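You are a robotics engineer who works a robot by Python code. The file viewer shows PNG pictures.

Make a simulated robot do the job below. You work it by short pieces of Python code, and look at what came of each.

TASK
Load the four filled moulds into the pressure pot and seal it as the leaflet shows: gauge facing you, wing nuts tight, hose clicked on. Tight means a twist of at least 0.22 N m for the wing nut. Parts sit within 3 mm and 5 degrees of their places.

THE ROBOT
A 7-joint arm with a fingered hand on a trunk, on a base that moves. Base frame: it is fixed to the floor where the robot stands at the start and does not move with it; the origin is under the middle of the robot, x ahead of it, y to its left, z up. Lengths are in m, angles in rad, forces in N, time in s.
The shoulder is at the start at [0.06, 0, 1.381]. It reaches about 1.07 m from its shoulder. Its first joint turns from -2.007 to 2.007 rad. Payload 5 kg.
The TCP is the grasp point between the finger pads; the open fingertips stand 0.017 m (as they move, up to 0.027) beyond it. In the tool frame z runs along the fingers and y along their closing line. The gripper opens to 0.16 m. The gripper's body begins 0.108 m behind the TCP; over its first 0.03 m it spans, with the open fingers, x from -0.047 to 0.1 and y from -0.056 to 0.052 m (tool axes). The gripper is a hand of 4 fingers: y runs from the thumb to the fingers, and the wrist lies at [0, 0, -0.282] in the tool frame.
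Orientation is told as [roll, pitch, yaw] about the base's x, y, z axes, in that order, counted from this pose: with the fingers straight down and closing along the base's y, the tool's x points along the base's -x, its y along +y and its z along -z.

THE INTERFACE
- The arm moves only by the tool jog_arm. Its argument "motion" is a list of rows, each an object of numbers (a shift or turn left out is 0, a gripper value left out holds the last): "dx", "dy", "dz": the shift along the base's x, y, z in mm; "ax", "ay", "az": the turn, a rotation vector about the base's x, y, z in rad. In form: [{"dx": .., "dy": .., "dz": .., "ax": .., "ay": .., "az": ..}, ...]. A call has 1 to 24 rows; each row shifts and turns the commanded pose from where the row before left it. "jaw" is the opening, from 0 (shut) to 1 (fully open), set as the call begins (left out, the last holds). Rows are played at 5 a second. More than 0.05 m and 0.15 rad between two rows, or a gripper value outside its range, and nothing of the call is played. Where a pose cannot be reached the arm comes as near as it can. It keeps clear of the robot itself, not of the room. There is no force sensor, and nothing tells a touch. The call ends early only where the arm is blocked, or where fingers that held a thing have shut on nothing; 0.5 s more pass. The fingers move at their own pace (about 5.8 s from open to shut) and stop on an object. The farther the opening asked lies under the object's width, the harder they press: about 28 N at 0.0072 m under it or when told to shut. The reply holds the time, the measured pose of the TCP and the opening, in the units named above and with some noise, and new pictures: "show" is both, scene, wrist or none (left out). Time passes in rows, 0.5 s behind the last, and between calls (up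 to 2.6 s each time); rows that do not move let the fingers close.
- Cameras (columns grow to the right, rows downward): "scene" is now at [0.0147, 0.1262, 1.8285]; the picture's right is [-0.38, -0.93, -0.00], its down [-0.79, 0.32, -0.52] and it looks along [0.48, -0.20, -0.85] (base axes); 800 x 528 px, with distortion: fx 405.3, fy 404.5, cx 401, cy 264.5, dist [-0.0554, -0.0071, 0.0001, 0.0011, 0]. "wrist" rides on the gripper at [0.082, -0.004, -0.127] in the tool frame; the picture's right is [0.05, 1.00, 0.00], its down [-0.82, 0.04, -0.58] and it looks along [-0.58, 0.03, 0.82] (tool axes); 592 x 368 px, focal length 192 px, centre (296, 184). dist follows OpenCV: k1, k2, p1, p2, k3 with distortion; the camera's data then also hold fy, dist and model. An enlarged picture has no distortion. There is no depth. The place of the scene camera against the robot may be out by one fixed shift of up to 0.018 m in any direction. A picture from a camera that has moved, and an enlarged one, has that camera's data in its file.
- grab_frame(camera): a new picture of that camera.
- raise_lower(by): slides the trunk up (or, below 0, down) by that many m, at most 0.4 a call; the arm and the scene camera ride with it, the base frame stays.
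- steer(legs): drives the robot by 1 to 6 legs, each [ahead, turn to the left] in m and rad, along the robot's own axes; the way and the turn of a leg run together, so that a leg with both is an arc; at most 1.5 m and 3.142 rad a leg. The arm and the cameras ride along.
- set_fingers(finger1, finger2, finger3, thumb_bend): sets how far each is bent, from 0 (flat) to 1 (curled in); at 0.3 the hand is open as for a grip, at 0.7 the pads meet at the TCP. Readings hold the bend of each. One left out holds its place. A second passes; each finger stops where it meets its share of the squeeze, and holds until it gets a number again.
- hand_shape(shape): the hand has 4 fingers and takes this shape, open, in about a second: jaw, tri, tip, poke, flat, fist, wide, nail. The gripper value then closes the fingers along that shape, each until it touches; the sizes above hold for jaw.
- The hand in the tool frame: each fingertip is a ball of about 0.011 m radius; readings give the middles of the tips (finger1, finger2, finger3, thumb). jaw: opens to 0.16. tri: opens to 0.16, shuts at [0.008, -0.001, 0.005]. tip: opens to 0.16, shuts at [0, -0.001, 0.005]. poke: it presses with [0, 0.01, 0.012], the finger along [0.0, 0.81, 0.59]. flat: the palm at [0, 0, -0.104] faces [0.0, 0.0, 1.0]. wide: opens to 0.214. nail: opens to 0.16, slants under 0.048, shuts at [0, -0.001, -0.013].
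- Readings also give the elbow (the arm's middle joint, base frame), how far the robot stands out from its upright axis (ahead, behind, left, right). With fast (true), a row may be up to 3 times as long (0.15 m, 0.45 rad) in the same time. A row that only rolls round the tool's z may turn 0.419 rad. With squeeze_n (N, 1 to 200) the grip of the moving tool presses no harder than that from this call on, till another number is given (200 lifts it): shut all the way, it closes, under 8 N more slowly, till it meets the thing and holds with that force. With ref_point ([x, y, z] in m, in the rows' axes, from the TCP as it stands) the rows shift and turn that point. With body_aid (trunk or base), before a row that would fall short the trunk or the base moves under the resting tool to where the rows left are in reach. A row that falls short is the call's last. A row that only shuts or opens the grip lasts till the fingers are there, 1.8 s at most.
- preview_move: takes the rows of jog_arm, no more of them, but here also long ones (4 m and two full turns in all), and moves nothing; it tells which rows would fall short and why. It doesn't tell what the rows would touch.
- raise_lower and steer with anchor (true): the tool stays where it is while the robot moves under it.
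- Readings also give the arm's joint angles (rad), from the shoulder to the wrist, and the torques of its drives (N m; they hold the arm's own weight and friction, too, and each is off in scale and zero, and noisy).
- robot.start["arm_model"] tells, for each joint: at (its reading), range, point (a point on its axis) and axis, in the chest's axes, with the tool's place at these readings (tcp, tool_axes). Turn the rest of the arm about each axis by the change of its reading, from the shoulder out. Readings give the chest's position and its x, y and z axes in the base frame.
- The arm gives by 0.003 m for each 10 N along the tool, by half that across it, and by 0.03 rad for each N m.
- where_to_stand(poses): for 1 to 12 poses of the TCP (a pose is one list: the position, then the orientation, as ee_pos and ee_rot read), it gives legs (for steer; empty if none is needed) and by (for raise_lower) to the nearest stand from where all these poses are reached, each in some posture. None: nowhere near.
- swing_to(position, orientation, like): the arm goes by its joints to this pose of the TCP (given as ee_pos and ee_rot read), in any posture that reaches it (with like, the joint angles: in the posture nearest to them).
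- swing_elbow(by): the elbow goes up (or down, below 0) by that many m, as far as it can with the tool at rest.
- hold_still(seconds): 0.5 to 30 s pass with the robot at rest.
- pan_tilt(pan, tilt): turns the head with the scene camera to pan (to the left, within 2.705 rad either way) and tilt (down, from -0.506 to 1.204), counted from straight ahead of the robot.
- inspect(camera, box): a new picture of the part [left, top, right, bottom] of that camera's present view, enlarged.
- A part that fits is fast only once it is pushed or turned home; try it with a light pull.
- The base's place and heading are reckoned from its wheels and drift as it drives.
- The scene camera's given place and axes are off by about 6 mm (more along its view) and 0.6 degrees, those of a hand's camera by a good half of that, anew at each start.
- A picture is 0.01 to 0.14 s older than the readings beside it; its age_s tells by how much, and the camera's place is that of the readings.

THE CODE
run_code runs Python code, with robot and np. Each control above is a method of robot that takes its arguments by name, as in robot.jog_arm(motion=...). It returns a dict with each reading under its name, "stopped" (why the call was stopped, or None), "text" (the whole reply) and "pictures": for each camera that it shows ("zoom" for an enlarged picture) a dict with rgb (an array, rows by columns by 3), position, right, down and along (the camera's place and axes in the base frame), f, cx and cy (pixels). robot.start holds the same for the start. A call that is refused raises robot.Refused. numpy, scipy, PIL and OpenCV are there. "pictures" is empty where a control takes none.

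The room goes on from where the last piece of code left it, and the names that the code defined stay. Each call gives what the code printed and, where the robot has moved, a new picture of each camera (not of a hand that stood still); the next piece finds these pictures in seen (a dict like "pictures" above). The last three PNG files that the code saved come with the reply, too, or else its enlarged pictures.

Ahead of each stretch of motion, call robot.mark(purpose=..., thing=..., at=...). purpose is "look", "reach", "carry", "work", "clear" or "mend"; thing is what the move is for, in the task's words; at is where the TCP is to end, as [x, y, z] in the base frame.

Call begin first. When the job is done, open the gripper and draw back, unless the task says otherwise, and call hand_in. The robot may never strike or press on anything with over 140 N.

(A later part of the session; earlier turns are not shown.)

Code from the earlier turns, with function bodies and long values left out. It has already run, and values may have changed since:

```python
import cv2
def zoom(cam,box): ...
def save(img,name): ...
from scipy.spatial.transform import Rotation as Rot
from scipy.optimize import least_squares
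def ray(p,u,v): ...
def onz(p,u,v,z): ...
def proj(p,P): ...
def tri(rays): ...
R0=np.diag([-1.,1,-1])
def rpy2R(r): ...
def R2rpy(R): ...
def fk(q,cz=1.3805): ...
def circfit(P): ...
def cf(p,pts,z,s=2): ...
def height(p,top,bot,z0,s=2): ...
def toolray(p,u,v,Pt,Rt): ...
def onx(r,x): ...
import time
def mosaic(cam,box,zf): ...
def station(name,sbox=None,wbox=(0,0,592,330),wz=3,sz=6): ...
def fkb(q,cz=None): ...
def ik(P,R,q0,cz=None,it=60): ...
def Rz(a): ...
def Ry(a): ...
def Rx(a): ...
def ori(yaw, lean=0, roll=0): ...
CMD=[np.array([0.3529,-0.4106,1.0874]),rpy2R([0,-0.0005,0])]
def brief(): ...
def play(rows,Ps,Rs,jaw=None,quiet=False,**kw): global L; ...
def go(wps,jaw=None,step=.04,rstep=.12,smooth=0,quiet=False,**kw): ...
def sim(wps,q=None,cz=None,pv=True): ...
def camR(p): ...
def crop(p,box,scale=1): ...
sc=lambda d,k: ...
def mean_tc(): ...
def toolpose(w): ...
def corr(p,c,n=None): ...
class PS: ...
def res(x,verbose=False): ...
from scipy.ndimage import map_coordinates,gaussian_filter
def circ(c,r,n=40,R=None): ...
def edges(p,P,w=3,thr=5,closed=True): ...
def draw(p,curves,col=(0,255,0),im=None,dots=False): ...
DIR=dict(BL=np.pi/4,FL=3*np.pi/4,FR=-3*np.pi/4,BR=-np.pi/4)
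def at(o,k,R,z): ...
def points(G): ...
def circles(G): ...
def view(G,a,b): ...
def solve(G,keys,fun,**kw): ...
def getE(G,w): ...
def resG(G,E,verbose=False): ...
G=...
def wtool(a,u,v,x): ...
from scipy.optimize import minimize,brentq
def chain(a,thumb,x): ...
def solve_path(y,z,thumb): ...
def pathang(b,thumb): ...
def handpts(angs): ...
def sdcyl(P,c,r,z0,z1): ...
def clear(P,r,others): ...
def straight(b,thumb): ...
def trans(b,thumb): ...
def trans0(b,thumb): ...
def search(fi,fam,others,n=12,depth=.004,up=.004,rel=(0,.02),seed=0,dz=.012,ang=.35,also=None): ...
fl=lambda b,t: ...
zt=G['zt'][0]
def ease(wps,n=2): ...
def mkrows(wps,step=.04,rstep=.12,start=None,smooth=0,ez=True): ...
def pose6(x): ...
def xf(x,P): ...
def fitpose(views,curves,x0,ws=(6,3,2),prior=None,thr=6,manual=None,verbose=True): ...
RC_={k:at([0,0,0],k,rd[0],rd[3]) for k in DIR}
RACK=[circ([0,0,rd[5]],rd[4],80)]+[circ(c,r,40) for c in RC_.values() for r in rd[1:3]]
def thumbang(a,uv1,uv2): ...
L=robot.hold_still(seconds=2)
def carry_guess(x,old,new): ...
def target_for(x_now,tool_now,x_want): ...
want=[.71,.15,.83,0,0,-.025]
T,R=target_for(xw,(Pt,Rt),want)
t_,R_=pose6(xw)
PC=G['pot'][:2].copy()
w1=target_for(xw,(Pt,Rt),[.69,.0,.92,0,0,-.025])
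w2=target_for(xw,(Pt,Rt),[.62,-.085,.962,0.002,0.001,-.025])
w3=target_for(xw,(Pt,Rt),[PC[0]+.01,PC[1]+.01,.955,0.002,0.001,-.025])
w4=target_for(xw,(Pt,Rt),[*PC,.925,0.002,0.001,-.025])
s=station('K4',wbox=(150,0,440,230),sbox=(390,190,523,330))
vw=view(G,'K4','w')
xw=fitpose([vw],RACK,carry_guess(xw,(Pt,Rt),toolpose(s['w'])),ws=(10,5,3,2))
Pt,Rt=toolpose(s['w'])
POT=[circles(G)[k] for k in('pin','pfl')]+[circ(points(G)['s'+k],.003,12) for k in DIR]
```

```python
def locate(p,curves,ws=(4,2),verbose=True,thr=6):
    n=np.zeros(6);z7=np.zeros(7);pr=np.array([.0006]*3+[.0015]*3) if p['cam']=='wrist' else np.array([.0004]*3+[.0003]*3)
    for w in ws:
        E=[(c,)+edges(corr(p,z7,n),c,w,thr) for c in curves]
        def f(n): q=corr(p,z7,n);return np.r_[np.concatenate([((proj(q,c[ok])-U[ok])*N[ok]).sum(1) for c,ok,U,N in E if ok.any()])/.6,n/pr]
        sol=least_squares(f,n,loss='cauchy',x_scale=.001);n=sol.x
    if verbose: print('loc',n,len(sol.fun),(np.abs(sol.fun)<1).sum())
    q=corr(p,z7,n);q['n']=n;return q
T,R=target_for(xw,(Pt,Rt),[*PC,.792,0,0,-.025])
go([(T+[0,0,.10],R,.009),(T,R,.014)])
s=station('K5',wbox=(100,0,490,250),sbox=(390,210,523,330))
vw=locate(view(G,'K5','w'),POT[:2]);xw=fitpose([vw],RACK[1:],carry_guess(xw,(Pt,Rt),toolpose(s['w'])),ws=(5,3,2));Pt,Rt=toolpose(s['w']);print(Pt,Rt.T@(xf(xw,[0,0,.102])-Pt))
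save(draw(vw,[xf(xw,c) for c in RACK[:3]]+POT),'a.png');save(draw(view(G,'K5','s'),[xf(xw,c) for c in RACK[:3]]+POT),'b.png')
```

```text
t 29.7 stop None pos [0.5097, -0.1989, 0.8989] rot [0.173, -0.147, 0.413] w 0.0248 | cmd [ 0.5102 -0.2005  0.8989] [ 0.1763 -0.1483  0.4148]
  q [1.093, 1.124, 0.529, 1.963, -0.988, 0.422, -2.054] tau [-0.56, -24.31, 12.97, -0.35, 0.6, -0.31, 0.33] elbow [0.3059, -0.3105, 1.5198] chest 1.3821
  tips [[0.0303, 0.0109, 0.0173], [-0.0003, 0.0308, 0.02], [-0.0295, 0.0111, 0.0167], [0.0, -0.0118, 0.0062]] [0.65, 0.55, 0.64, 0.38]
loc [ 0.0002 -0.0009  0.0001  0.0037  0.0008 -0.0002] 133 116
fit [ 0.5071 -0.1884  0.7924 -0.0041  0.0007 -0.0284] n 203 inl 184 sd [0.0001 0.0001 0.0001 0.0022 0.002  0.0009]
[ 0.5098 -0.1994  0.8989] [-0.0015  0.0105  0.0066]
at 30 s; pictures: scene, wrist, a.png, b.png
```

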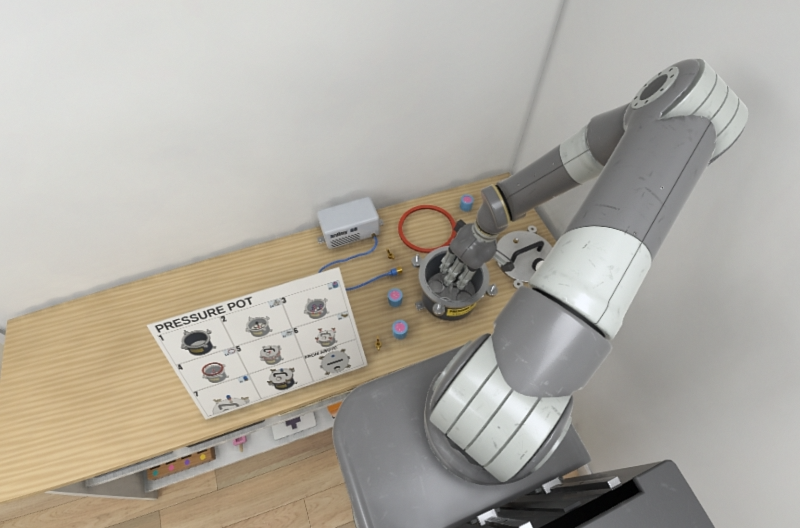

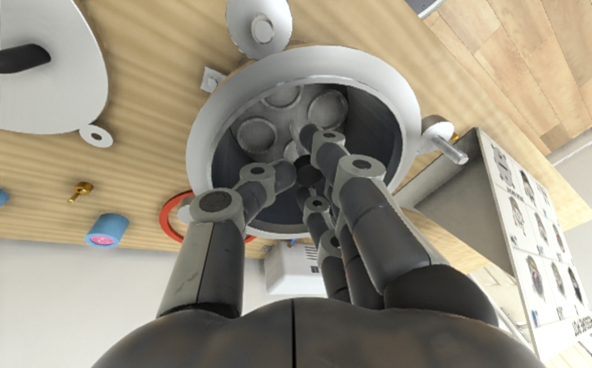

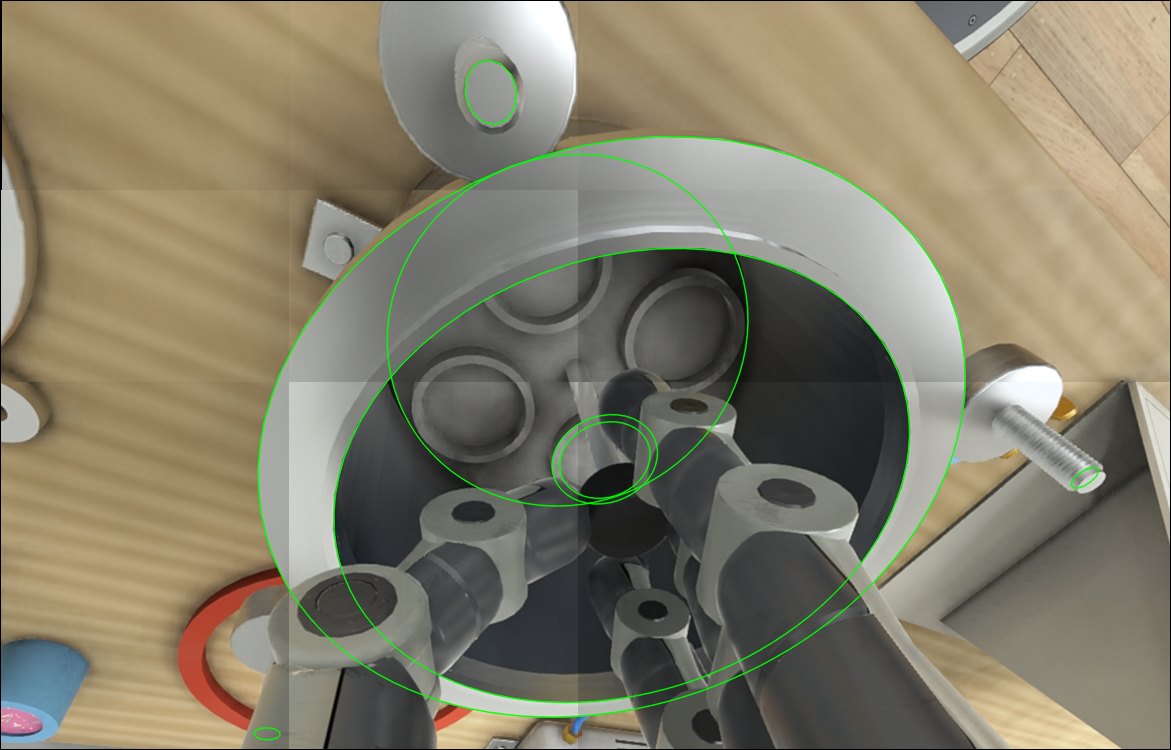

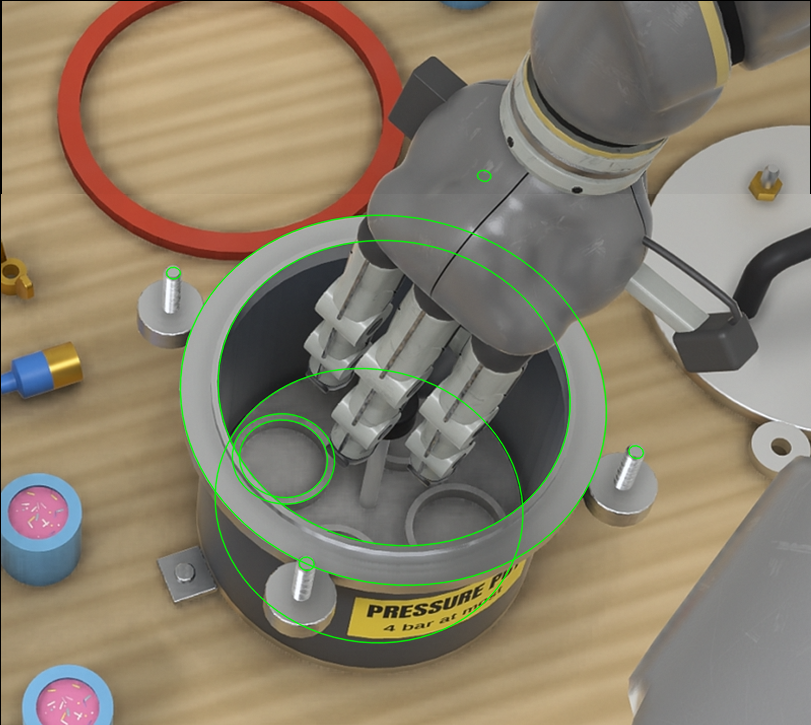

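```python
go([(CMD[0]+[.0003,0,-.0068],None,.0035)])
robot.mark(purpose='clear',thing='rack',at=(CMD[0]+[0,0,.08]).tolist())
L=robot.set_fingers(thumb_bend=.58);brief()
s=station('K6',wbox=(100,0,490,250))
vw=locate(view(G,'K6','w'),POT[:2]);xw=fitpose([vw],RACK[1:],carry_guess(xw,(Pt,Rt),toolpose(s['w'])),ws=(8,5,3,2));Pt,Rt=toolpose(s['w']);print(Pt,Rt.T@(xf(xw,[0,0,.102])-Pt))
save(draw(vw,[xf(xw,c) for c in RACK[1::2]]+POT),'a.png')
```

```text
t 30.4 stop None pos [0.511, -0.2011, 0.893] rot [0.173, -0.147, 0.413] w 0.0247 | cmd [ 0.5105 -0.2005  0.8921] [ 0.1763 -0.1483  0.4148]
  q [1.087, 1.138, 0.52, 1.951, -0.991, 0.417, -2.054] tau [0.13, -24.58, 12.61, 0.31, 0.78, -0.13, 0.21] elbow [0.3072, -0.3104, 1.5097] chest 1.3821
  tips [[0.0303, 0.0109, 0.0173], [-0.0003, 0.0308, 0.02], [-0.0295, 0.0111, 0.0167], [0.0, -0.0118, 0.0062]] [0.65, 0.55, 0.64, 0.38]
t 31.2 stop None pos [0.5106, -0.2003, 0.8921] rot [0.175, -0.147, 0.413] w 0.0285 | cmd [ 0.5105 -0.2005  0.8921] [ 0.1763 -0.1483  0.4148]
  q [1.089, 1.138, 0.52, 1.953, -0.991, 0.417, -2.054] tau [0.24, -24.46, 12.33, -1.17, 0.5, -0.24, 0.29] elbow [0.3072, -0.3104, 1.5097] chest 1.3821
  tips [[0.0303, 0.0109, 0.0173], [0.0002, 0.0284, 0.0198], [-0.0295, 0.0111, 0.0167], [-0.0003, -0.0177, 0.0052]] [0.65, 0.56, 0.64, 0.38]
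loc [-0.0008 -0.     -0.0001  0.0001 -0.0006  0.0001] 134 120
fit [ 0.5084 -0.1929  0.7866 -0.0004  0.0016 -0.0299] n 192 inl 166 sd [0.0001 0.0001 0.0001 0.0022 0.0021 0.001 ]
[ 0.5104 -0.2008  0.8931] [-0.0009  0.007   0.006 ]
at 31 s; pictures: scene, wrist, a.png
```

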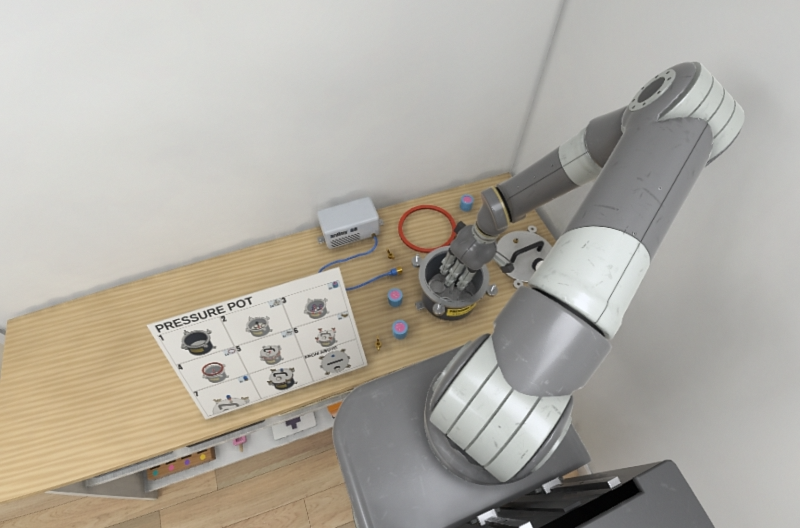

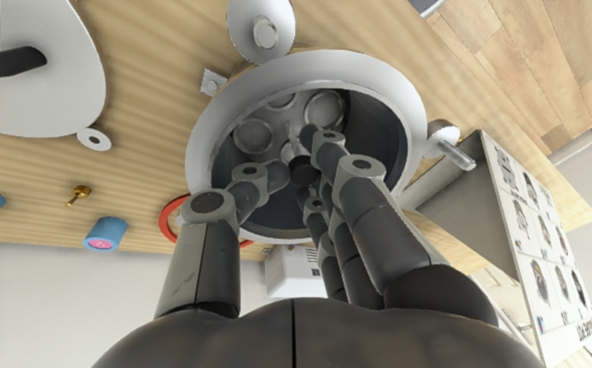

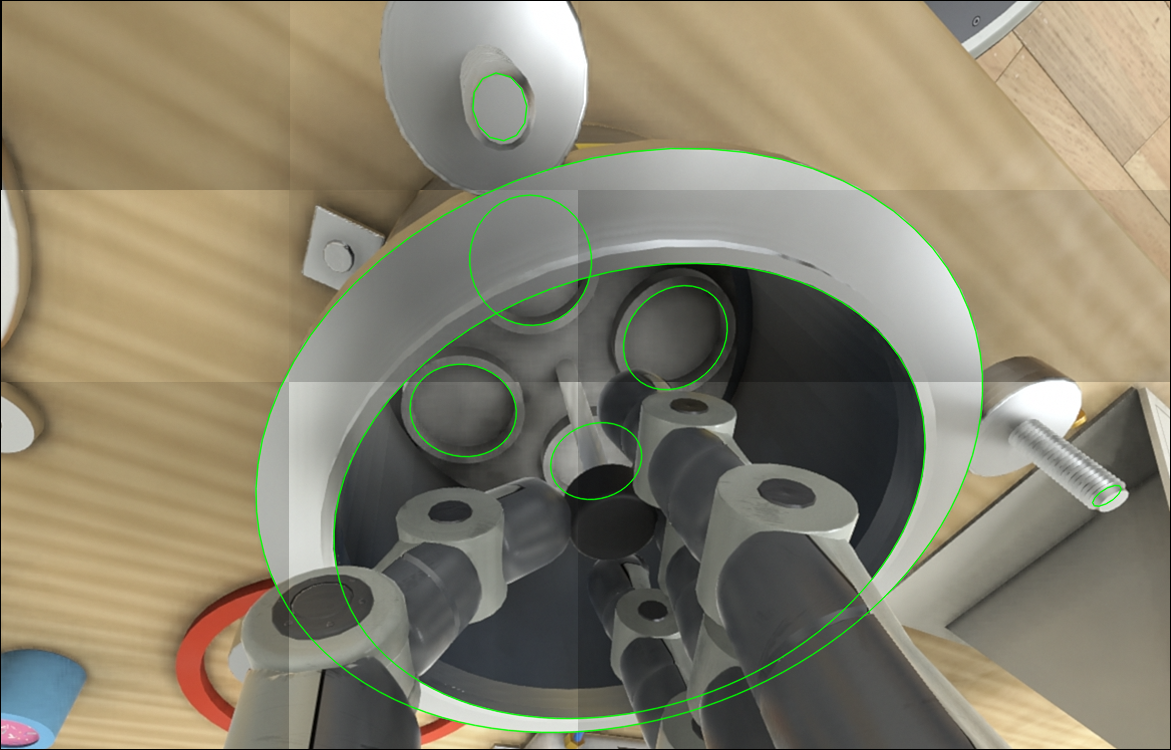

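```python
thumbang('K6',(322,604),(450,511))
u=PC-xw[:2];u=np.r_[u/np.linalg.norm(u),0];tip=Pt+Rt@[0,-.0362,.0037];kn=xf(xw,[0,0,.095]);print(u,tip,kn)
d=kn-u*.0255-tip;print(d)
robot.mark(purpose='mend',thing='rack',at=(CMD[0]+d+u*.005).tolist())
go([(CMD[0]+d*.2,None,.0015),(CMD[0]+d,None,.003)])
s=station('K7',wbox=(100,0,490,250))
vw=locate(view(G,'K7','w'),POT[:2]);xw=fitpose([vw],RACK[1:],xw,ws=(8,5,3,2));Pt,Rt=toolpose(s['w']);print(Pt+Rt@L['fingertips'][3]-xf(xw,[0,0,.095]))
save(draw(vw,[xf(xw,c) for c in RACK[1::2]]+POT),'a.png')
```

```text
K6 [-0.0523 -0.047 ] [-0.0358 -0.0075] [-0.0177, 0.0052] [0.0549 0.0428 0.0221] -14.7 [37.4 32.3]
[-0.2086  0.978   0.    ] [ 0.5257 -0.2323  0.8833] [ 0.5086 -0.1929  0.8816]
[-0.0118  0.0145 -0.0017]
t 33.3 stop None pos [0.4979, -0.1857, 0.8918] rot [0.173, -0.147, 0.413] w 0.0373 | cmd [ 0.4988 -0.1861  0.8904] [ 0.1763 -0.1483  0.4148]
  q [1.056, 1.117, 0.485, 2.004, -0.998, 0.353, -1.988] tau [-0.02, -22.98, 12.62, -0.29, 0.7, -0.13, 0.13] elbow [0.3191, -0.3059, 1.5219] chest 1.3821
  tips [[0.0303, 0.0109, 0.0173], [-0.0005, 0.0227, 0.0204], [-0.0295, 0.0111, 0.0167], [-0.0005, -0.0301, 0.0049]] [0.65, 0.58, 0.64, 0.4]
loc [-0.0002 -0.0013  0.0013  0.0007 -0.0002 -0.0001] 116 96
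fit [ 0.504  -0.1919  0.7907 -0.0473 -0.0047 -0.0392] n 111 inl 50 sd [0.0002 0.0001 0.0003 0.0041 0.0045 0.0019]
[ 0.0081 -0.0235 -0.0055]
at 33 s; pictures: scene, wrist, a.png
```

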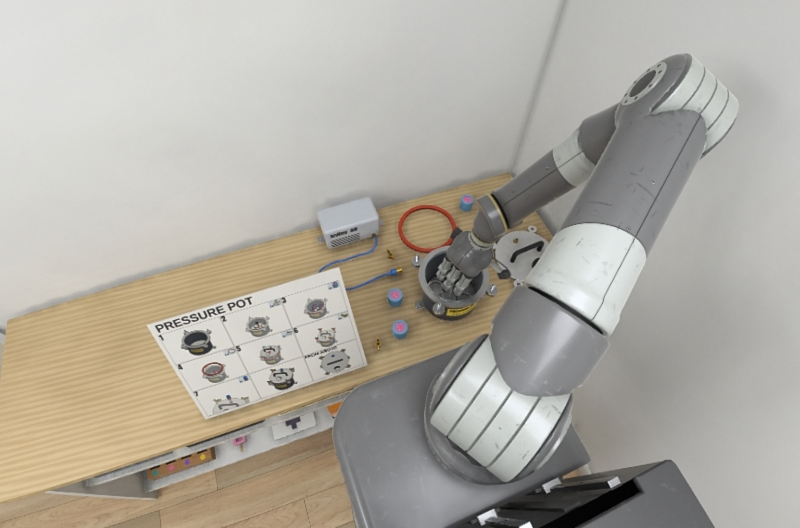

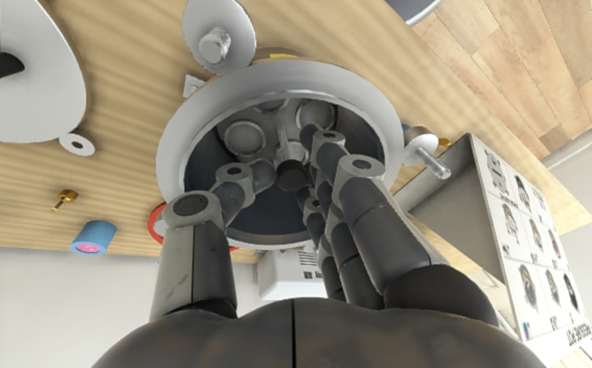

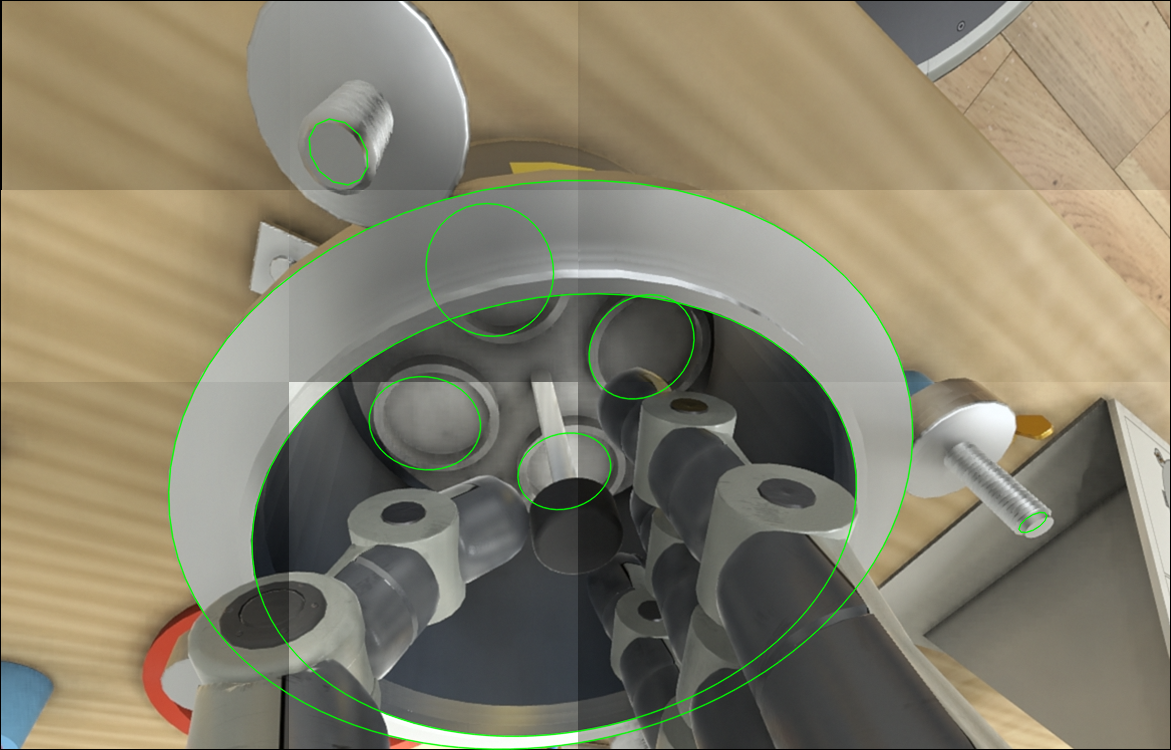

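```python
thumbang('K7',(273,613),(403,513))
xw=fitpose([vw],RACK[1:]+[circ([0,0,.102],.0127)],[*PC,.7865,0,0,-.03],ws=(4,3,2),prior=[.01,.01,.001,.01,.01,.05],manual=[(0,RC_['BR'],(436,419)),(0,RC_['FL'],(651,343)),(0,[0,0,.102],(577,540))],thr=3);print(xw[:2]-PC)
save(draw(vw,[xf(xw,c) for c in RACK[1::2]+[circ([0,0,.102],.0127)]]+POT),'a.png')
```

```text
K7 [-0.0601 -0.05  ] [-0.047  -0.0093] [-0.0301, 0.0049] [0.0547 0.0427 0.022 ] -23.5 [41.5 32. ]
fit [ 0.5016 -0.1885  0.7877 -0.0066  0.0122  0.0057] n 198 inl 111 sd [0.0001 0.0001 0.0002 0.0009 0.001  0.0014]
[-0.0059  0.0002]
at 33 s; pictures: a.png
```

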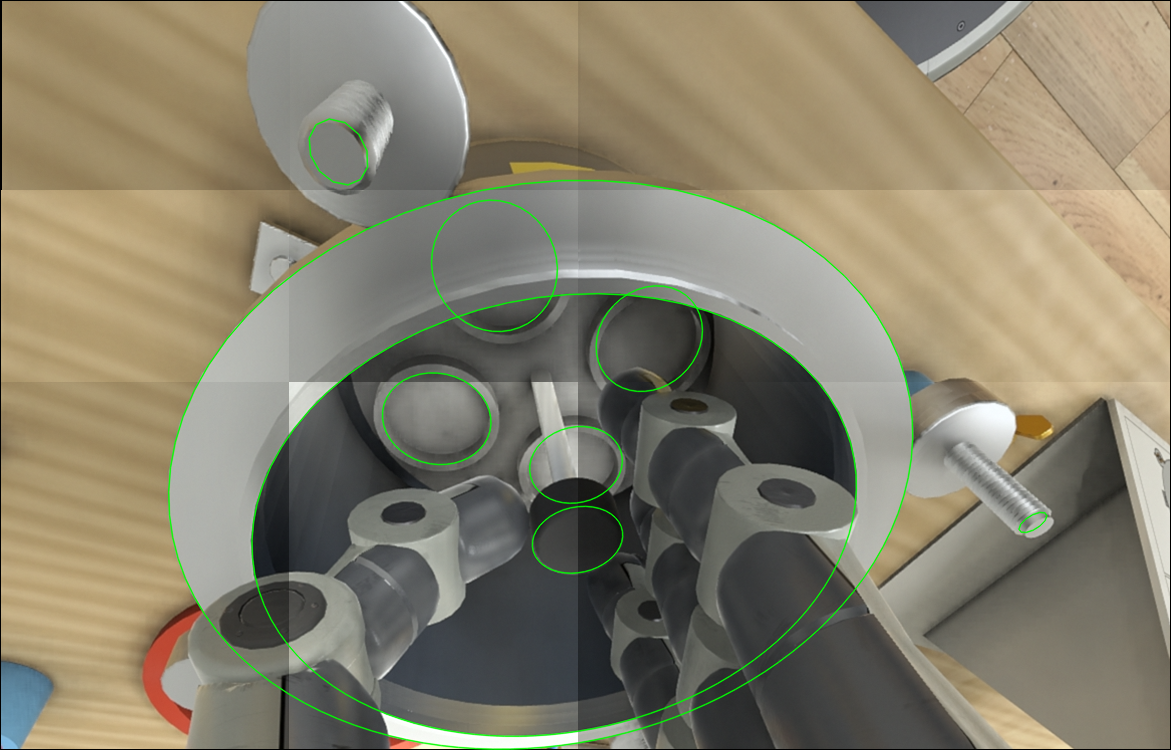

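```python
from scipy.optimize import minimize
def zoom_at(cam,P,zf=6,size=None):
    ref=robot.grab_frame(camera=cam)['pictures'][cam];c=G['cw'] if cam=='wrist' else G['cs']
    u,v=proj(corr(ref,c),P)[0];W,H=(800,528) if cam=='scene' else (592,368);w,h=size or (W/zf,H/zf)
    x0=np.clip(u-w/2,0,W-w);y0=np.clip(v-h/2,0,H-h)
    return corr(mosaic(cam,(x0,y0,x0+w,y0+h),zf),c)
def vis_pot(p,P):
    o=np.array(p['position']);t=(zt+.1232-P[:,2])/(o[2]-P[:,2]);Q=P+(o-P)*t[:,None];return np.hypot(*(Q[:,:2]-PC).T)<.0745
def rack_search(views,z=.7865):
    gs=[cv2.GaussianBlur(np.log(p['rgb'].astype(np.float32).mean(2)+10),(0,0),1) for p in views];best=[]
    Cs=[np.vstack([circ(c,r,48) for c in RC_.values()]) for r in(.0193,.0223,.0253)]
    for dx in np.arange(-.007,.0071,.0007):
      for dy in np.arange(-.007,.0071,.0007):
        for yw in np.arange(-.13,.09,.02):
            x=np.array([PC[0]+dx,PC[1]+dy,z,0,0,yw]);sc=0
            for p,g in zip(views,gs):
                ok=vis_pot(p,xf(x,Cs[1]));I=[map_coordinates(g,(proj(p,xf(x,c[ok]))-.5).T[::-1],order=1,mode='nearest') for c in Cs]
                sc+=np.clip(np.minimum(I[1]-I[0],I[1]-I[2]),-.03,.12).sum()
            best.append((sc,x))
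    return max(best,key=lambda b:b[0])[1]
vs=locate(zoom_at('scene',[*PC,.87]),POT[:2])
x0=rack_search([vw,vs]);print(x0)
for v in (vw,vs):
    xw=fitpose([v],RACK[1:],x0,ws=(2,2),prior=[.01,.01,.001,.02,.02,.05],thr=2.5);print(xw[:2]-PC)
save(draw(crop(vw,(330,250,750,600),3),[xf(xw,c) for c in RACK[1::2]+[circ([0,0,.102],.0127)]],dots=True),'a.png');save(draw(vs,[xf(xw,c) for c in RACK[1::2]],dots=True),'b.png')
```

```text
loc [-0.     -0.0001  0.     -0.0001  0.0001 -0.    ] 140 134
[ 0.5033 -0.1858  0.7865  0.      0.     -0.05  ]
fit [ 0.5038 -0.1868  0.7865 -0.0009 -0.0002 -0.0427] n 214 inl 181 sd [0.0001 0.0001 0.0001 0.0021 0.0021 0.0009]
[-0.0037  0.0019]
fit [ 0.5036 -0.1864  0.7867 -0.0012 -0.0046 -0.0465] n 161 inl 80 sd [0.0004 0.0003 0.0009 0.0046 0.0045 0.0021]
[-0.0039  0.0023]
at 33 s; pictures: a.png, b.png
```

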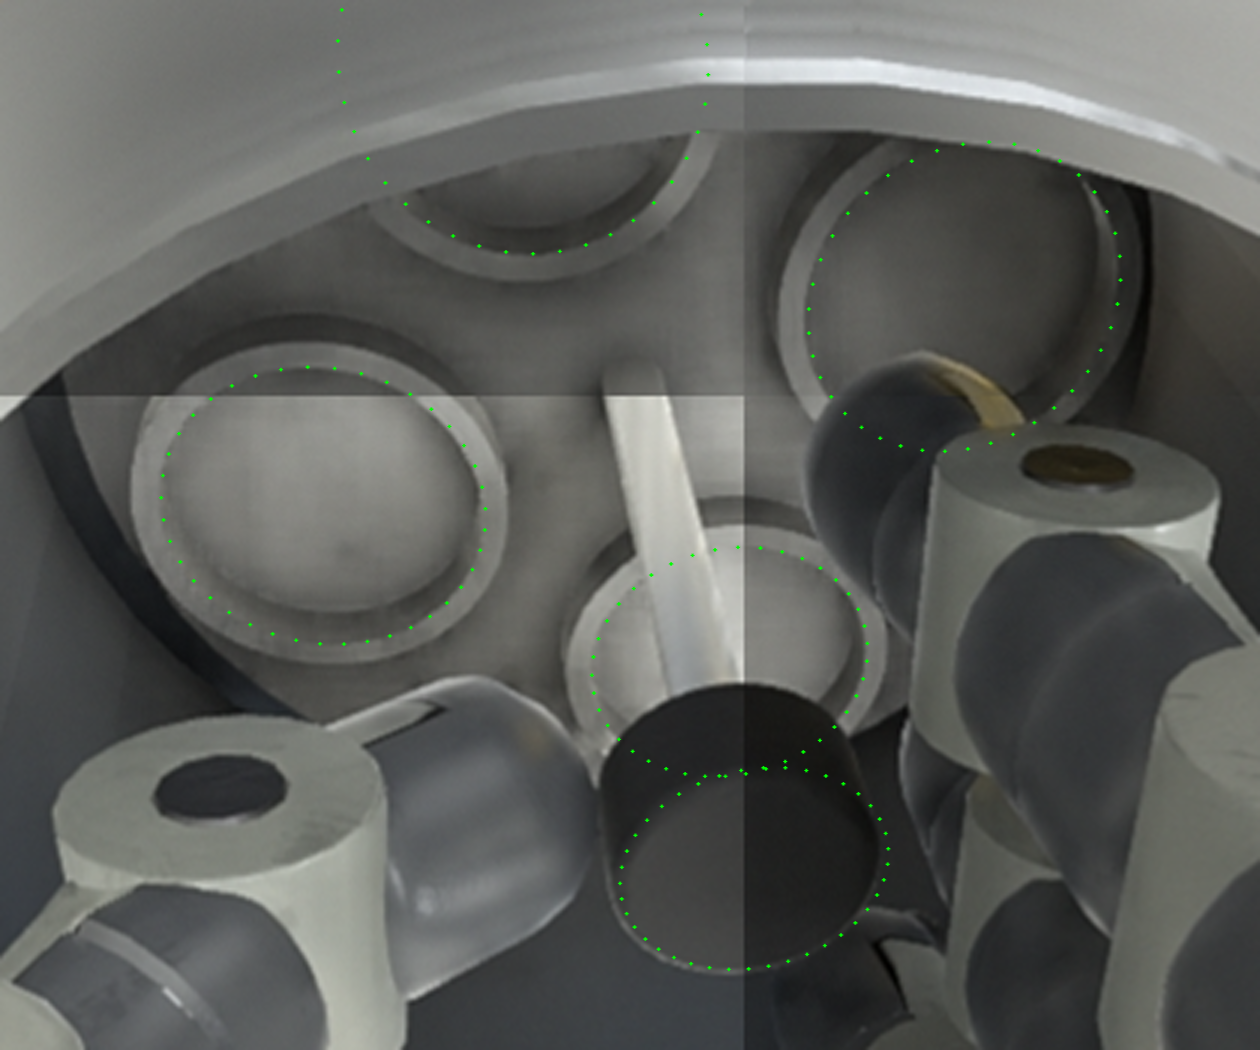

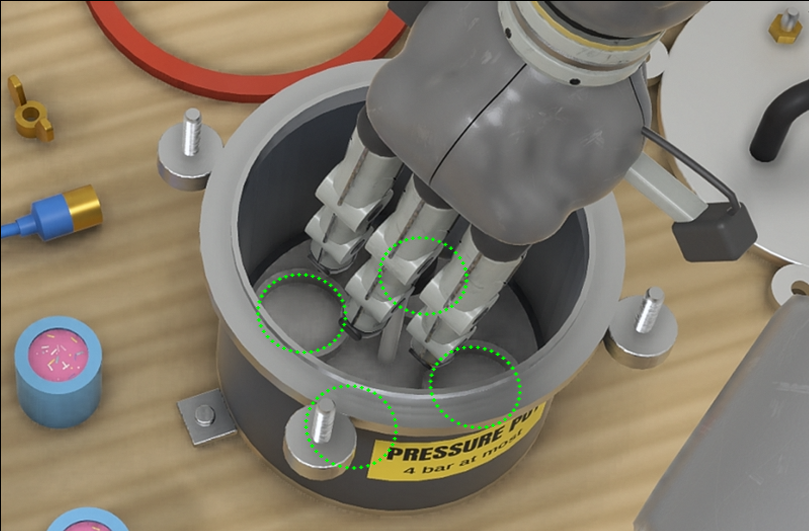

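```python
xw=fitpose([vw],RACK[1:],x0,ws=(2,2),prior=[.01,.01,.001,.02,.02,.05],thr=2.5)
def truetool(s,v): return toolpose(corr(s['w'],np.zeros(7),v['n']))
Pt,Rt=truetool(s,vw)
e=np.r_[PC-xw[:2],0];u=e/np.linalg.norm(e);tip=Pt+Rt@[.03,.011,.017];kn=xf(xw,[0,0,.093]);d=kn-u*.0237-tip;print(d,Pt-CMD[0])
go([(Pt+d-u*.003,None,.005),(Pt+d+e,None,.0018)])
s=station('K8',wbox=(100,0,490,250))
vw=locate(view(G,'K8','w'),POT[:2]);xw=fitpose([vw],RACK[1:],rack_search([vw]),ws=(2,2),prior=[.01,.01,.001,.02,.02,.05],thr=2.5);print(xw[:2]-PC)
Pt,Rt=truetool(s,vw);print(Pt-CMD[0],Pt+Rt@[.03,.011,.017]-xf(xw,[0,0,.093]))
save(draw(vw,[xf(xw,c) for c in RACK[1::2]+[circ([0,0,.102],.0127)]]+POT,dots=True),'a.png')
```

```text
fit [ 0.5038 -0.1868  0.7865 -0.0009 -0.0002 -0.0427] n 214 inl 181 sd [0.0001 0.0001 0.0001 0.0021 0.0021 0.0009]
[0.0152 0.0087 0.0073] [-0.0007 -0.0003  0.0009]
t 35.2 stop None pos [0.5174, -0.18, 0.8991] rot [0.175, -0.147, 0.413] w 0.0386 | cmd [ 0.517  -0.1796  0.8985] [ 0.1763 -0.1483  0.4148]
  q [1.038, 1.117, 0.515, 1.977, -0.984, 0.393, -1.993] tau [-0.07, -23.85, 12.67, -0.83, 0.57, -0.33, 0.22] elbow [0.323, -0.301, 1.5203] chest 1.3821
  tips [[0.0298, 0.0128, 0.0171], [-0.0005, 0.0227, 0.0204], [-0.0295, 0.0111, 0.0167], [-0.0008, -0.0309, 0.005]] [0.64, 0.58, 0.64, 0.4]
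loc [-0.0004  0.      0.0008 -0.0001 -0.0003  0.0001] 140 118
fit [ 0.507  -0.1881  0.7866  0.0005  0.0012 -0.0428] n 249 inl 220 sd [0.0001 0.     0.0001 0.0019 0.0019 0.0006]
[-0.0005  0.0005]
[-0.0001 -0.0004 -0.    ] [-0.0209  0.0097 -0.    ]
at 35 s; pictures: scene, wrist, a.png
```

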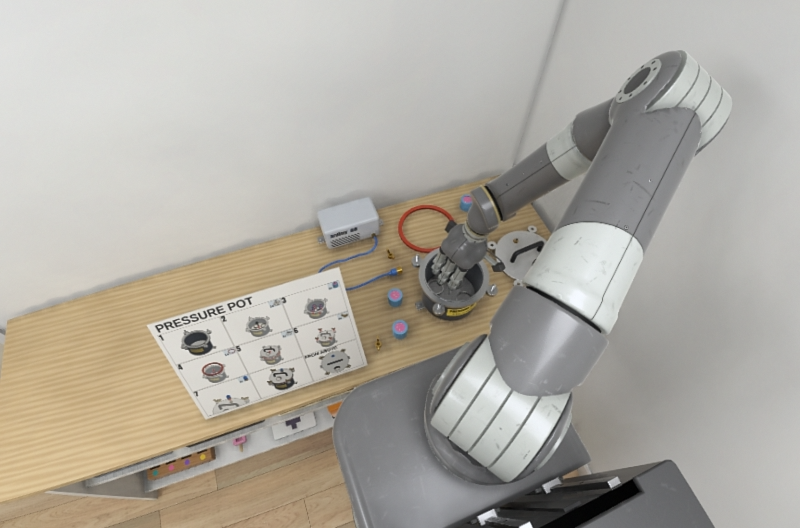

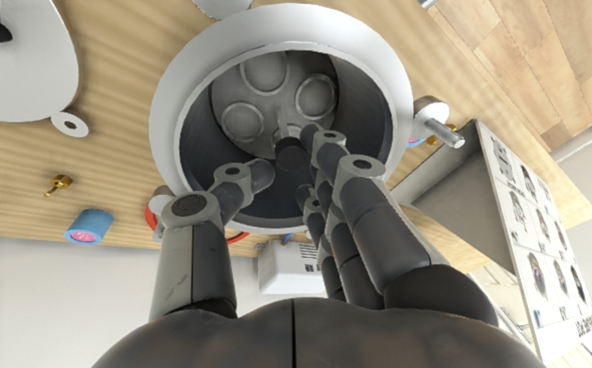

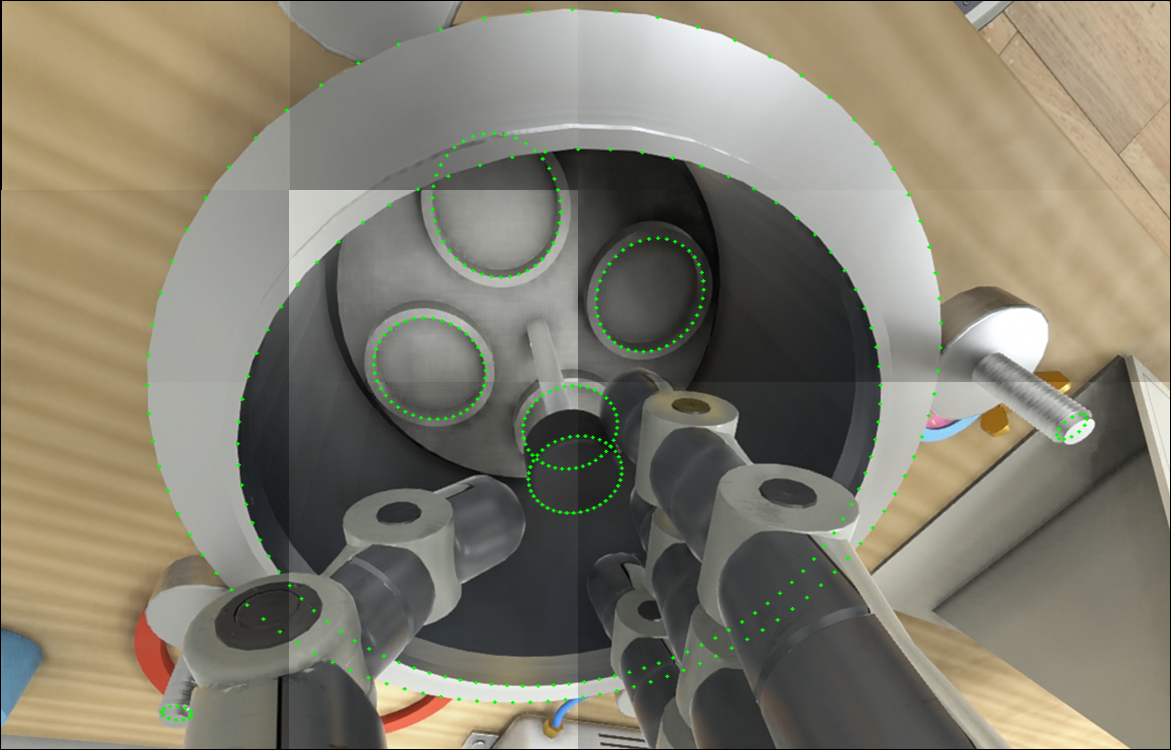

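```python
XR=xw.copy()
def fik(a,tip,thumb):
    a=np.array(a,float);t0=chain(a,thumb,0)[-1,1:]
    for f in list(np.linspace(.15,1,7))+[1,1]:
        c=chain(a,thumb,0)[:,1:];v=c[-1]-c[:3];sg=1 if thumb else -1;J=np.array([sg*v[:,1],-sg*v[:,0]])
        a+=np.clip(np.degrees(J.T@np.linalg.solve(J@J.T+1e-5*np.eye(2),t0+(np.array(tip)-t0)*f-c[-1])),-15,15)
    return a
print(fik([-10,35,28],[-.031,.005],True),fik([10,3,3],[.02,.006],False))
_yy=np.linspace(-.03,.09,13);_FA=np.array([fik([10,3,3],[y,.006-max(0,.011-y)*.7],False) for y in _yy])
fpost=lambda y:np.array([np.interp(y,_yy,_FA[:,i]) for i in range(3)])
tclose=lambda t:np.array([-47,11,-7.])+t*np.array([14,8.8,13])
def search2(fi,others,mid='path',n=12,depth=.005,up=.002,seed=0,rel=.007,lean=None):
    rng=np.random.default_rng(seed);out=[];fo=2-fi
    def state(x,op):
        R=Rot.from_rotvec([x[0],x[1],0]).as_matrix()@Rz(x[2])@R0;A=[0,0,0,tclose(x[8])]
        A[fi]=[10 if op else 8.5,3,3];A[fo]=fpost(x[6]/10);A[1]=fpost(x[7]/10) if mid=='path' else A[fi]
        if op: A[3]=fik(A[3],[chain(A[3],True,0)[-1,1]-rel,.005],True)
        P,r,lab=handpts(A);r[66:72]=.012;return P@R.T+x[3:6]/10,r,lab
    def cons(x):
        P,r,_=state(x,1);D=clear(P,r,others);P0=state(x,0)[0];own=sdcyl(P0,(.0438,0),.02,0,.047+up)-r+.0007;t=P0[[fi*18+17,71]]
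        d=t[:,:2]-[.0438,0];cs=-d[0]@d[1]/np.prod(np.linalg.norm(d,axis=1))
        return np.r_[(np.concatenate(list(D.values()))-x[9]/100)*100,own*100,(.047+up-depth-t[:,2])*100,cs-np.cos(.25),(.006-np.abs(t[0,2]-t[1,2]))*100]
    def eq(x): t=state(x,0)[0][[fi*18+17,71]];return (np.hypot(t[:,0]-.0438,t[:,1])-[.0305,.0315])*100
    for k in range(n):
        x0=np.r_[rng.uniform(-.1,.1),rng.uniform(-.45,-.1),(np.pi if fi==0 else 0)+rng.uniform(0,.6)*(1 if fi==2 else -1),.25,0,.5,rng.uniform(0,.6),rng.uniform(-.1,.3),2.2,-.5]
        s=minimize(lambda x:-x[9],x0,method='SLSQP',constraints=[dict(type='ineq',fun=cons),dict(type='eq',fun=eq)],bounds=[(-.7,.7)]*2+[(None,None)]*4+[(-.12,.9)]*2+[(1,3),(None,None)],options=dict(maxiter=60))
        if np.abs(eq(s.x)).max()<.02 and cons(s.x).min()>-.02:
            P,r,lab=state(s.x,1);D=clear(P,r,others);out.append((s.x[9]*10,s.x,[k+':'+lab[i] for k,v in D.items() for i in np.where(v<s.x[9]/100+.0002)[0]]))
    out.sort(key=lambda o:-o[0]);return out
t=time.time()
for fi,others in[(2,[]),(2,[3]),(0,[1,2]),(0,[1,2,3]),(2,[1,2,3])]:
    for mid in('path','flat'):
        for o in search2(fi,others,mid,n=8)[:1]: print(fi,others,mid,'%.1f mm'%o[0],o[1][:9].round(2),o[2])
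print(time.time()-t)
```

```text
[-23.1191  40.4676  33.6919] [-16.1397  35.4824  31.3781]
2 [] path 3.7 mm [ 0.06 -0.2  -0.03  0.23  0.14  0.46  0.02  0.08  1.98] ['wall:d1.0.5', 'wall:d1.1.0', 'wall:d2.0.5', 'wall:d2.1.0', 'wall:d3.2.5', 'wall:d4.0.5', 'wall:d4.1.0', 'rod:d1.2.5']
2 [] flat 3.7 mm [ 0.05 -0.17 -0.02  0.23  0.14  0.48  0.03  0.11  1.98] ['wall:d1.0.5', 'wall:d1.1.0', 'wall:d3.2.5', 'wall:d4.0.5', 'wall:d4.1.0', 'rod:d1.2.5']
2 [3] path 3.1 mm [-0.06 -0.19  0.2   0.23  0.11  0.53  0.13  0.11  1.96] ['wall:d1.0.5', 'wall:d1.1.0', 'wall:d2.0.5', 'wall:d2.1.0', 'wall:d3.0.3', 'wall:d4.0.5', 'wall:d4.1.0', 'rod:d1.2.5', 'm3:d4.2.5']
2 [3] flat 3.1 mm [-0.06 -0.2   0.2   0.23  0.11  0.53  0.13  0.23  1.96] ['wall:d1.0.5', 'wall:d1.1.0', 'wall:d3.0.3', 'wall:d4.0.5', 'wall:d4.1.0', 'rod:d1.2.5', 'm3:d4.2.5']
0 [1, 2] path 3.1 mm [ 0.06 -0.19  2.94  0.23 -0.11  0.53  0.13  0.11  1.96] ['wall:d1.0.3', 'wall:d2.0.5', 'wall:d2.1.0', 'wall:d3.0.5', 'wall:d3.1.0', 'wall:d4.0.5', 'wall:d4.1.0', 'rod:d3.2.5', 'm1:d4.2.5']
0 [1, 2] flat 3.1 mm [ 0.06 -0.2   2.94  0.23 -0.11  0.53  0.13  0.23  1.96] ['wall:d1.0.3', 'wall:d3.0.5', 'wall:d3.1.0', 'wall:d4.0.5', 'wall:d4.1.0', 'rod:d3.2.5', 'm1:d4.2.5']
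0 [1, 2, 3] path 0.0 mm [ 0.02 -0.06  3.    0.22 -0.12  0.56  0.05 -0.09  1.98] ['wall:d1.0.3', 'wall:d1.0.4', 'wall:d4.0.5', 'wall:d4.1.0', 'rod:d3.2.5', 'm1:d4.2.5', 'm3:d3.2.3', 'm3:d3.2.4']
0 [1, 2, 3] flat -0.3 mm [-0.01 -0.08  3.05  0.25 -0.12  0.57  0.04  0.11  1.97] ['wall:d1.0.4', 'wall:d4.0.5', 'wall:d4.1.0', 'rod:d3.2.5', 'm1:d4.2.5', 'm3:d2.2.3', 'm3:d3.2.4']
2 [1, 2, 3] path 0.0 mm [-0.02 -0.06  0.14  0.22  0.12  0.56  0.05  0.08  1.98] ['wall:d3.0.3', 'wall:d3.0.4', 'wall:d4.0.5', 'wall:d4.1.0', 'rod:d1.2.5', 'm1:d1.2.3', 'm1:d1.2.4', 'm3:d4.2.5']
2 [1, 2, 3] flat -0.3 mm [ 0.01 -0.08  0.09  0.25  0.12  0.57  0.04  0.07  1.97] ['wall:d3.0.4', 'wall:d4.0.5', 'wall:d4.1.0', 'rod:d1.2.5', 'm1:d1.2.4', 'm1:d2.2.3', 'm3:d4.2.5']
10.02629566192627
at 35 s; pictures: none, as the robot has not moved
```

```python
fstr=lambda y:np.array([brentq(lambda a:chain([a,3,3],False,0)[-1,1]-y,-40,40),3,3])
def search3(fi,others,FA,n=10,depth=.005,up=.002,seed=0,rel=.007,dz=.006,lean=None):
    rng=np.random.default_rng(seed);out=[]
    def state(x,op):
        R=Rot.from_rotvec([x[0],x[1],0]).as_matrix()@Rz(x[2])@R0;A=[np.array(a,float) for a in FA]+[tclose(x[6])]
        if op: A[3]=fik(A[3],[chain(A[3],True,0)[-1,1]-rel,.005],True)
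        else: A[fi][0]-=1.5
        P,r,lab=handpts(A);r[66:72]=.012;return P@R.T+x[3:6]/10,r,lab,R
    def cons(x):
        P,r,_,_=state(x,1);D=clear(P,r,others);P0=state(x,0)[0];own=sdcyl(P0,(.0438,0),.02,0,.047+up)-r+.0007;t=P0[[fi*18+17,71]]
        d=t[:,:2]-[.0438,0];cs=-d[0]@d[1]/np.prod(np.linalg.norm(d,axis=1))
        return np.r_[(np.concatenate(list(D.values()))-x[7]/100)*100,own*100,(.047+up-depth-t[:,2])*100,cs-np.cos(.12),(dz-np.abs(t[0,2]-t[1,2]))*100]
    def eq(x): t=state(x,0)[0][[fi*18+17,71]];return (np.hypot(t[:,0]-.0438,t[:,1])-[.0305,.0315])*100
    for k in range(n):
        x0=np.r_[rng.uniform(-.1,.1),rng.uniform(-.45,-.1),(np.pi if fi==0 else 0)+rng.uniform(-.3,.8)*(1 if fi==2 else -1),.25,0,.5,2,-.5]
        s=minimize(lambda x:-x[7],x0,method='SLSQP',constraints=[dict(type='ineq',fun=cons),dict(type='eq',fun=eq)],bounds=[(-.7,.7),lean or(-.7,.7)]+[(None,None)]*4+[(1,3),(None,None)],options=dict(maxiter=60))
        if np.abs(eq(s.x)).max()<.02 and cons(s.x).min()>-.02:
            P,r,lab,R=state(s.x,1);D=clear(P,r,others);out.append((s.x[7]*10,s.x,[k+':'+lab[i] for k,v in D.items() for i in np.where(v<s.x[7]/100+.0002)[0]],R.T@([.0438,0,.047+up]-s.x[3:6]/10),R[2],state(s.x,0)[0][[17,35,53,71],2]-.047-up))
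    out.sort(key=lambda o:-o[0]);return out
for y2 in(.0227,.011):
  for fi,others in[(2,[]),(2,[3]),(2,[2,3]),(2,[1,2,3])]:
    for o in search3(fi,others,[fstr(.012),fstr(y2),fstr(.011)])[:1]: print(y2,fi,others,'%.1f mm'%o[0],o[1][:7].round(2),*o[2:])
```

```text
0.0227 2 [] 4.5 mm [-0.04 -0.2   0.12  0.23  0.12  0.54  1.99] ['wall:d3.0.3', 'wall:d3.0.4', 'wall:d4.0.5', 'wall:d4.1.0', 'rod:d1.2.5', 'stud:cam'] [-0.018  -0.0136  0.0098] [-0.1962 -0.0645 -0.9784] [-0.0186 -0.015  -0.0074 -0.005 ]
0.0227 2 [3] 2.5 mm [-0.05 -0.19  0.13  0.26  0.1   0.54  1.99] ['wall:d3.0.3', 'wall:d3.0.4', 'wall:d3.0.5', 'wall:d3.1.0', 'wall:d3.2.5', 'wall:d4.0.5', 'wall:d4.1.0', 'rod:d1.2.5', 'm3:d4.2.5'] [-0.0151 -0.012   0.0087] [-0.1854 -0.0756 -0.9797] [-0.0188 -0.0157 -0.0083 -0.005 ]
0.0227 2 [2, 3] 2.5 mm [-0.05 -0.19  0.13  0.26  0.1   0.54  1.99] ['wall:d3.0.3', 'wall:d3.0.4', 'wall:d3.0.5', 'wall:d3.1.0', 'wall:d3.2.5', 'wall:d4.0.5', 'wall:d4.1.0', 'rod:d1.2.5', 'm3:d4.2.5'] [-0.0151 -0.012   0.0087] [-0.1854 -0.0756 -0.9797] [-0.0188 -0.0157 -0.0083 -0.005 ]
0.0227 2 [1, 2, 3] -5.1 mm [-0.02 -0.08  0.18  0.27  0.09  0.56  1.98] ['wall:d4.0.5', 'wall:d4.1.0', 'm1:d1.2.2', 'm1:d1.2.3', 'm1:d2.2.3'] [-0.0142 -0.0117  0.0083] [-0.0761 -0.0309 -0.9966] [-0.0133 -0.013  -0.0092 -0.005 ]
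0.011 2 [] -6.1 mm [ 0.15 -0.1   0.03  0.24  0.11  0.51  1.98] ['wall:d4.0.5', 'wall:d4.1.0'] [-0.0188 -0.0118  0.0022] [-0.1     0.1428 -0.9847] [-0.0165 -0.0134 -0.0106 -0.0166]
0.011 2 [3] -4.0 mm [ 0.06 -0.02  0.04  0.26  0.11 -0.08  1.99] ['wall:d3.0.0', 'wall:d4.0.5', 'wall:d4.1.0', 'wall:palm', 'm3:d4.0.4', 'm3:d4.1.4', 'm3:d4.1.5'] [-0.0186 -0.0088 -0.0575] [-0.0236  0.0598 -0.9979] [-0.0747 -0.0739 -0.0736 -0.0727]
0.011 2 [2, 3] -4.1 mm [ 0.06 -0.02  0.04  0.26  0.11 -0.05  1.99] ['wall:d3.0.0', 'wall:d4.0.5', 'wall:d4.1.0', 'wall:palm', 'm3:d4.1.4', 'm3:d4.1.5'] [-0.0185 -0.009  -0.0546] [-0.0236  0.0595 -0.998 ] [-0.0718 -0.071  -0.0707 -0.0698]
0.011 2 [1, 2, 3] -17.0 mm [ 0.08  0.    0.11  0.26  0.1  -0.19  1.99] ['m1:d1.0.4'] [-0.0172 -0.0067 -0.0689] [-0.0054  0.0752 -0.9972] [-0.085  -0.0847 -0.085  -0.0843]
at 35 s; pictures: none, as the robot has not moved
```

```python
def R_up(yaw,up):
    # tool orientation whose world-up vector, in tool axes, is `up`
    up=np.array([up[0],up[1],-np.sqrt(1-up[0]**2-up[1]**2)]);v=R0@up;rv=np.cross(v,[0,0,1.]);n=np.linalg.norm(rv)
    return Rz(yaw)@(Rot.from_rotvec(rv/n*np.arcsin(n)).as_matrix() if n>1e-9 else np.eye(3))@R0
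MH=.0373
def mould_grasp(m,yaw,fi,gap=.0007,depth=.008,lean=.19):
    sg=-1 if fi==2 else 1;R=R_up(yaw,(sg*lean,-.04));f=np.array([sg*.03,.0115,.017]);th=np.array([0,-.043,.012])
    u=R@(f-th);u[2]=0;u/=np.linalg.norm(u)
    return np.r_[m,zt+MH-depth]+u*(.031+gap)-R@f,R,u
T,R,u=mould_grasp(G['m1'],-.3,2);print(T,R2rpy(R),u)
wps=[(CMD[0]+[-.002,.002,.004],None),(CMD[0]+[-.003,.003,.03],None,.014),(CMD[0]+[.005,0,.085],None,.03),(T+u*.008+[-.03,.02,.11],R),(T+u*.008+[0,0,.045],R,.025)]
sim(wps+[(T,R)]);
```

```text
[ 0.7708 -0.3551  0.821 ] [-0.0408 -0.1912 -0.2961] [0.7262 0.6875 0.    ]
[ 0.515  -0.1776  0.9025] q [ 1.05  1.11  0.52  1.99 -0.98  0.39 -2.  ] err 0.0000 elbow [ 0.318 -0.303  1.523]
[ 0.514  -0.1766  0.9285] q [ 1.08  1.06  0.56  2.02 -0.97  0.43 -2.02] err 0.0000 elbow [ 0.306 -0.301  1.543]
[ 0.522  -0.1796  0.9835] q [ 1.15  0.96  0.67  2.06 -0.92  0.54 -2.1 ] err 0.0000 elbow [ 0.28  -0.295  1.578]
[ 0.7466 -0.3296  0.931 ] q [ 0.71  1.24  0.38  1.26 -0.83  0.65 -1.51] err 0.0000 elbow [ 0.416 -0.235  1.475]
[ 0.7766 -0.3496  0.866 ] q [ 0.68  1.46  0.39  0.95 -0.83  0.73 -1.63] err 0.0000 elbow [ 0.432 -0.231  1.387]
[ 0.7708 -0.3551  0.821 ] q [ 0.67  1.57  0.4   0.85 -0.83  0.72 -1.65] err 0.0000 elbow [ 0.432 -0.229  1.346]
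every row is in reach
fingertips at the last pose, as now bent (base frame): [[0.749, -0.336, 0.798], [0.781, -0.335, 0.801], [0.805, -0.354, 0.81], [0.763, -0.385, 0.818]]
at 35 s; pictures: scene, wrist
```

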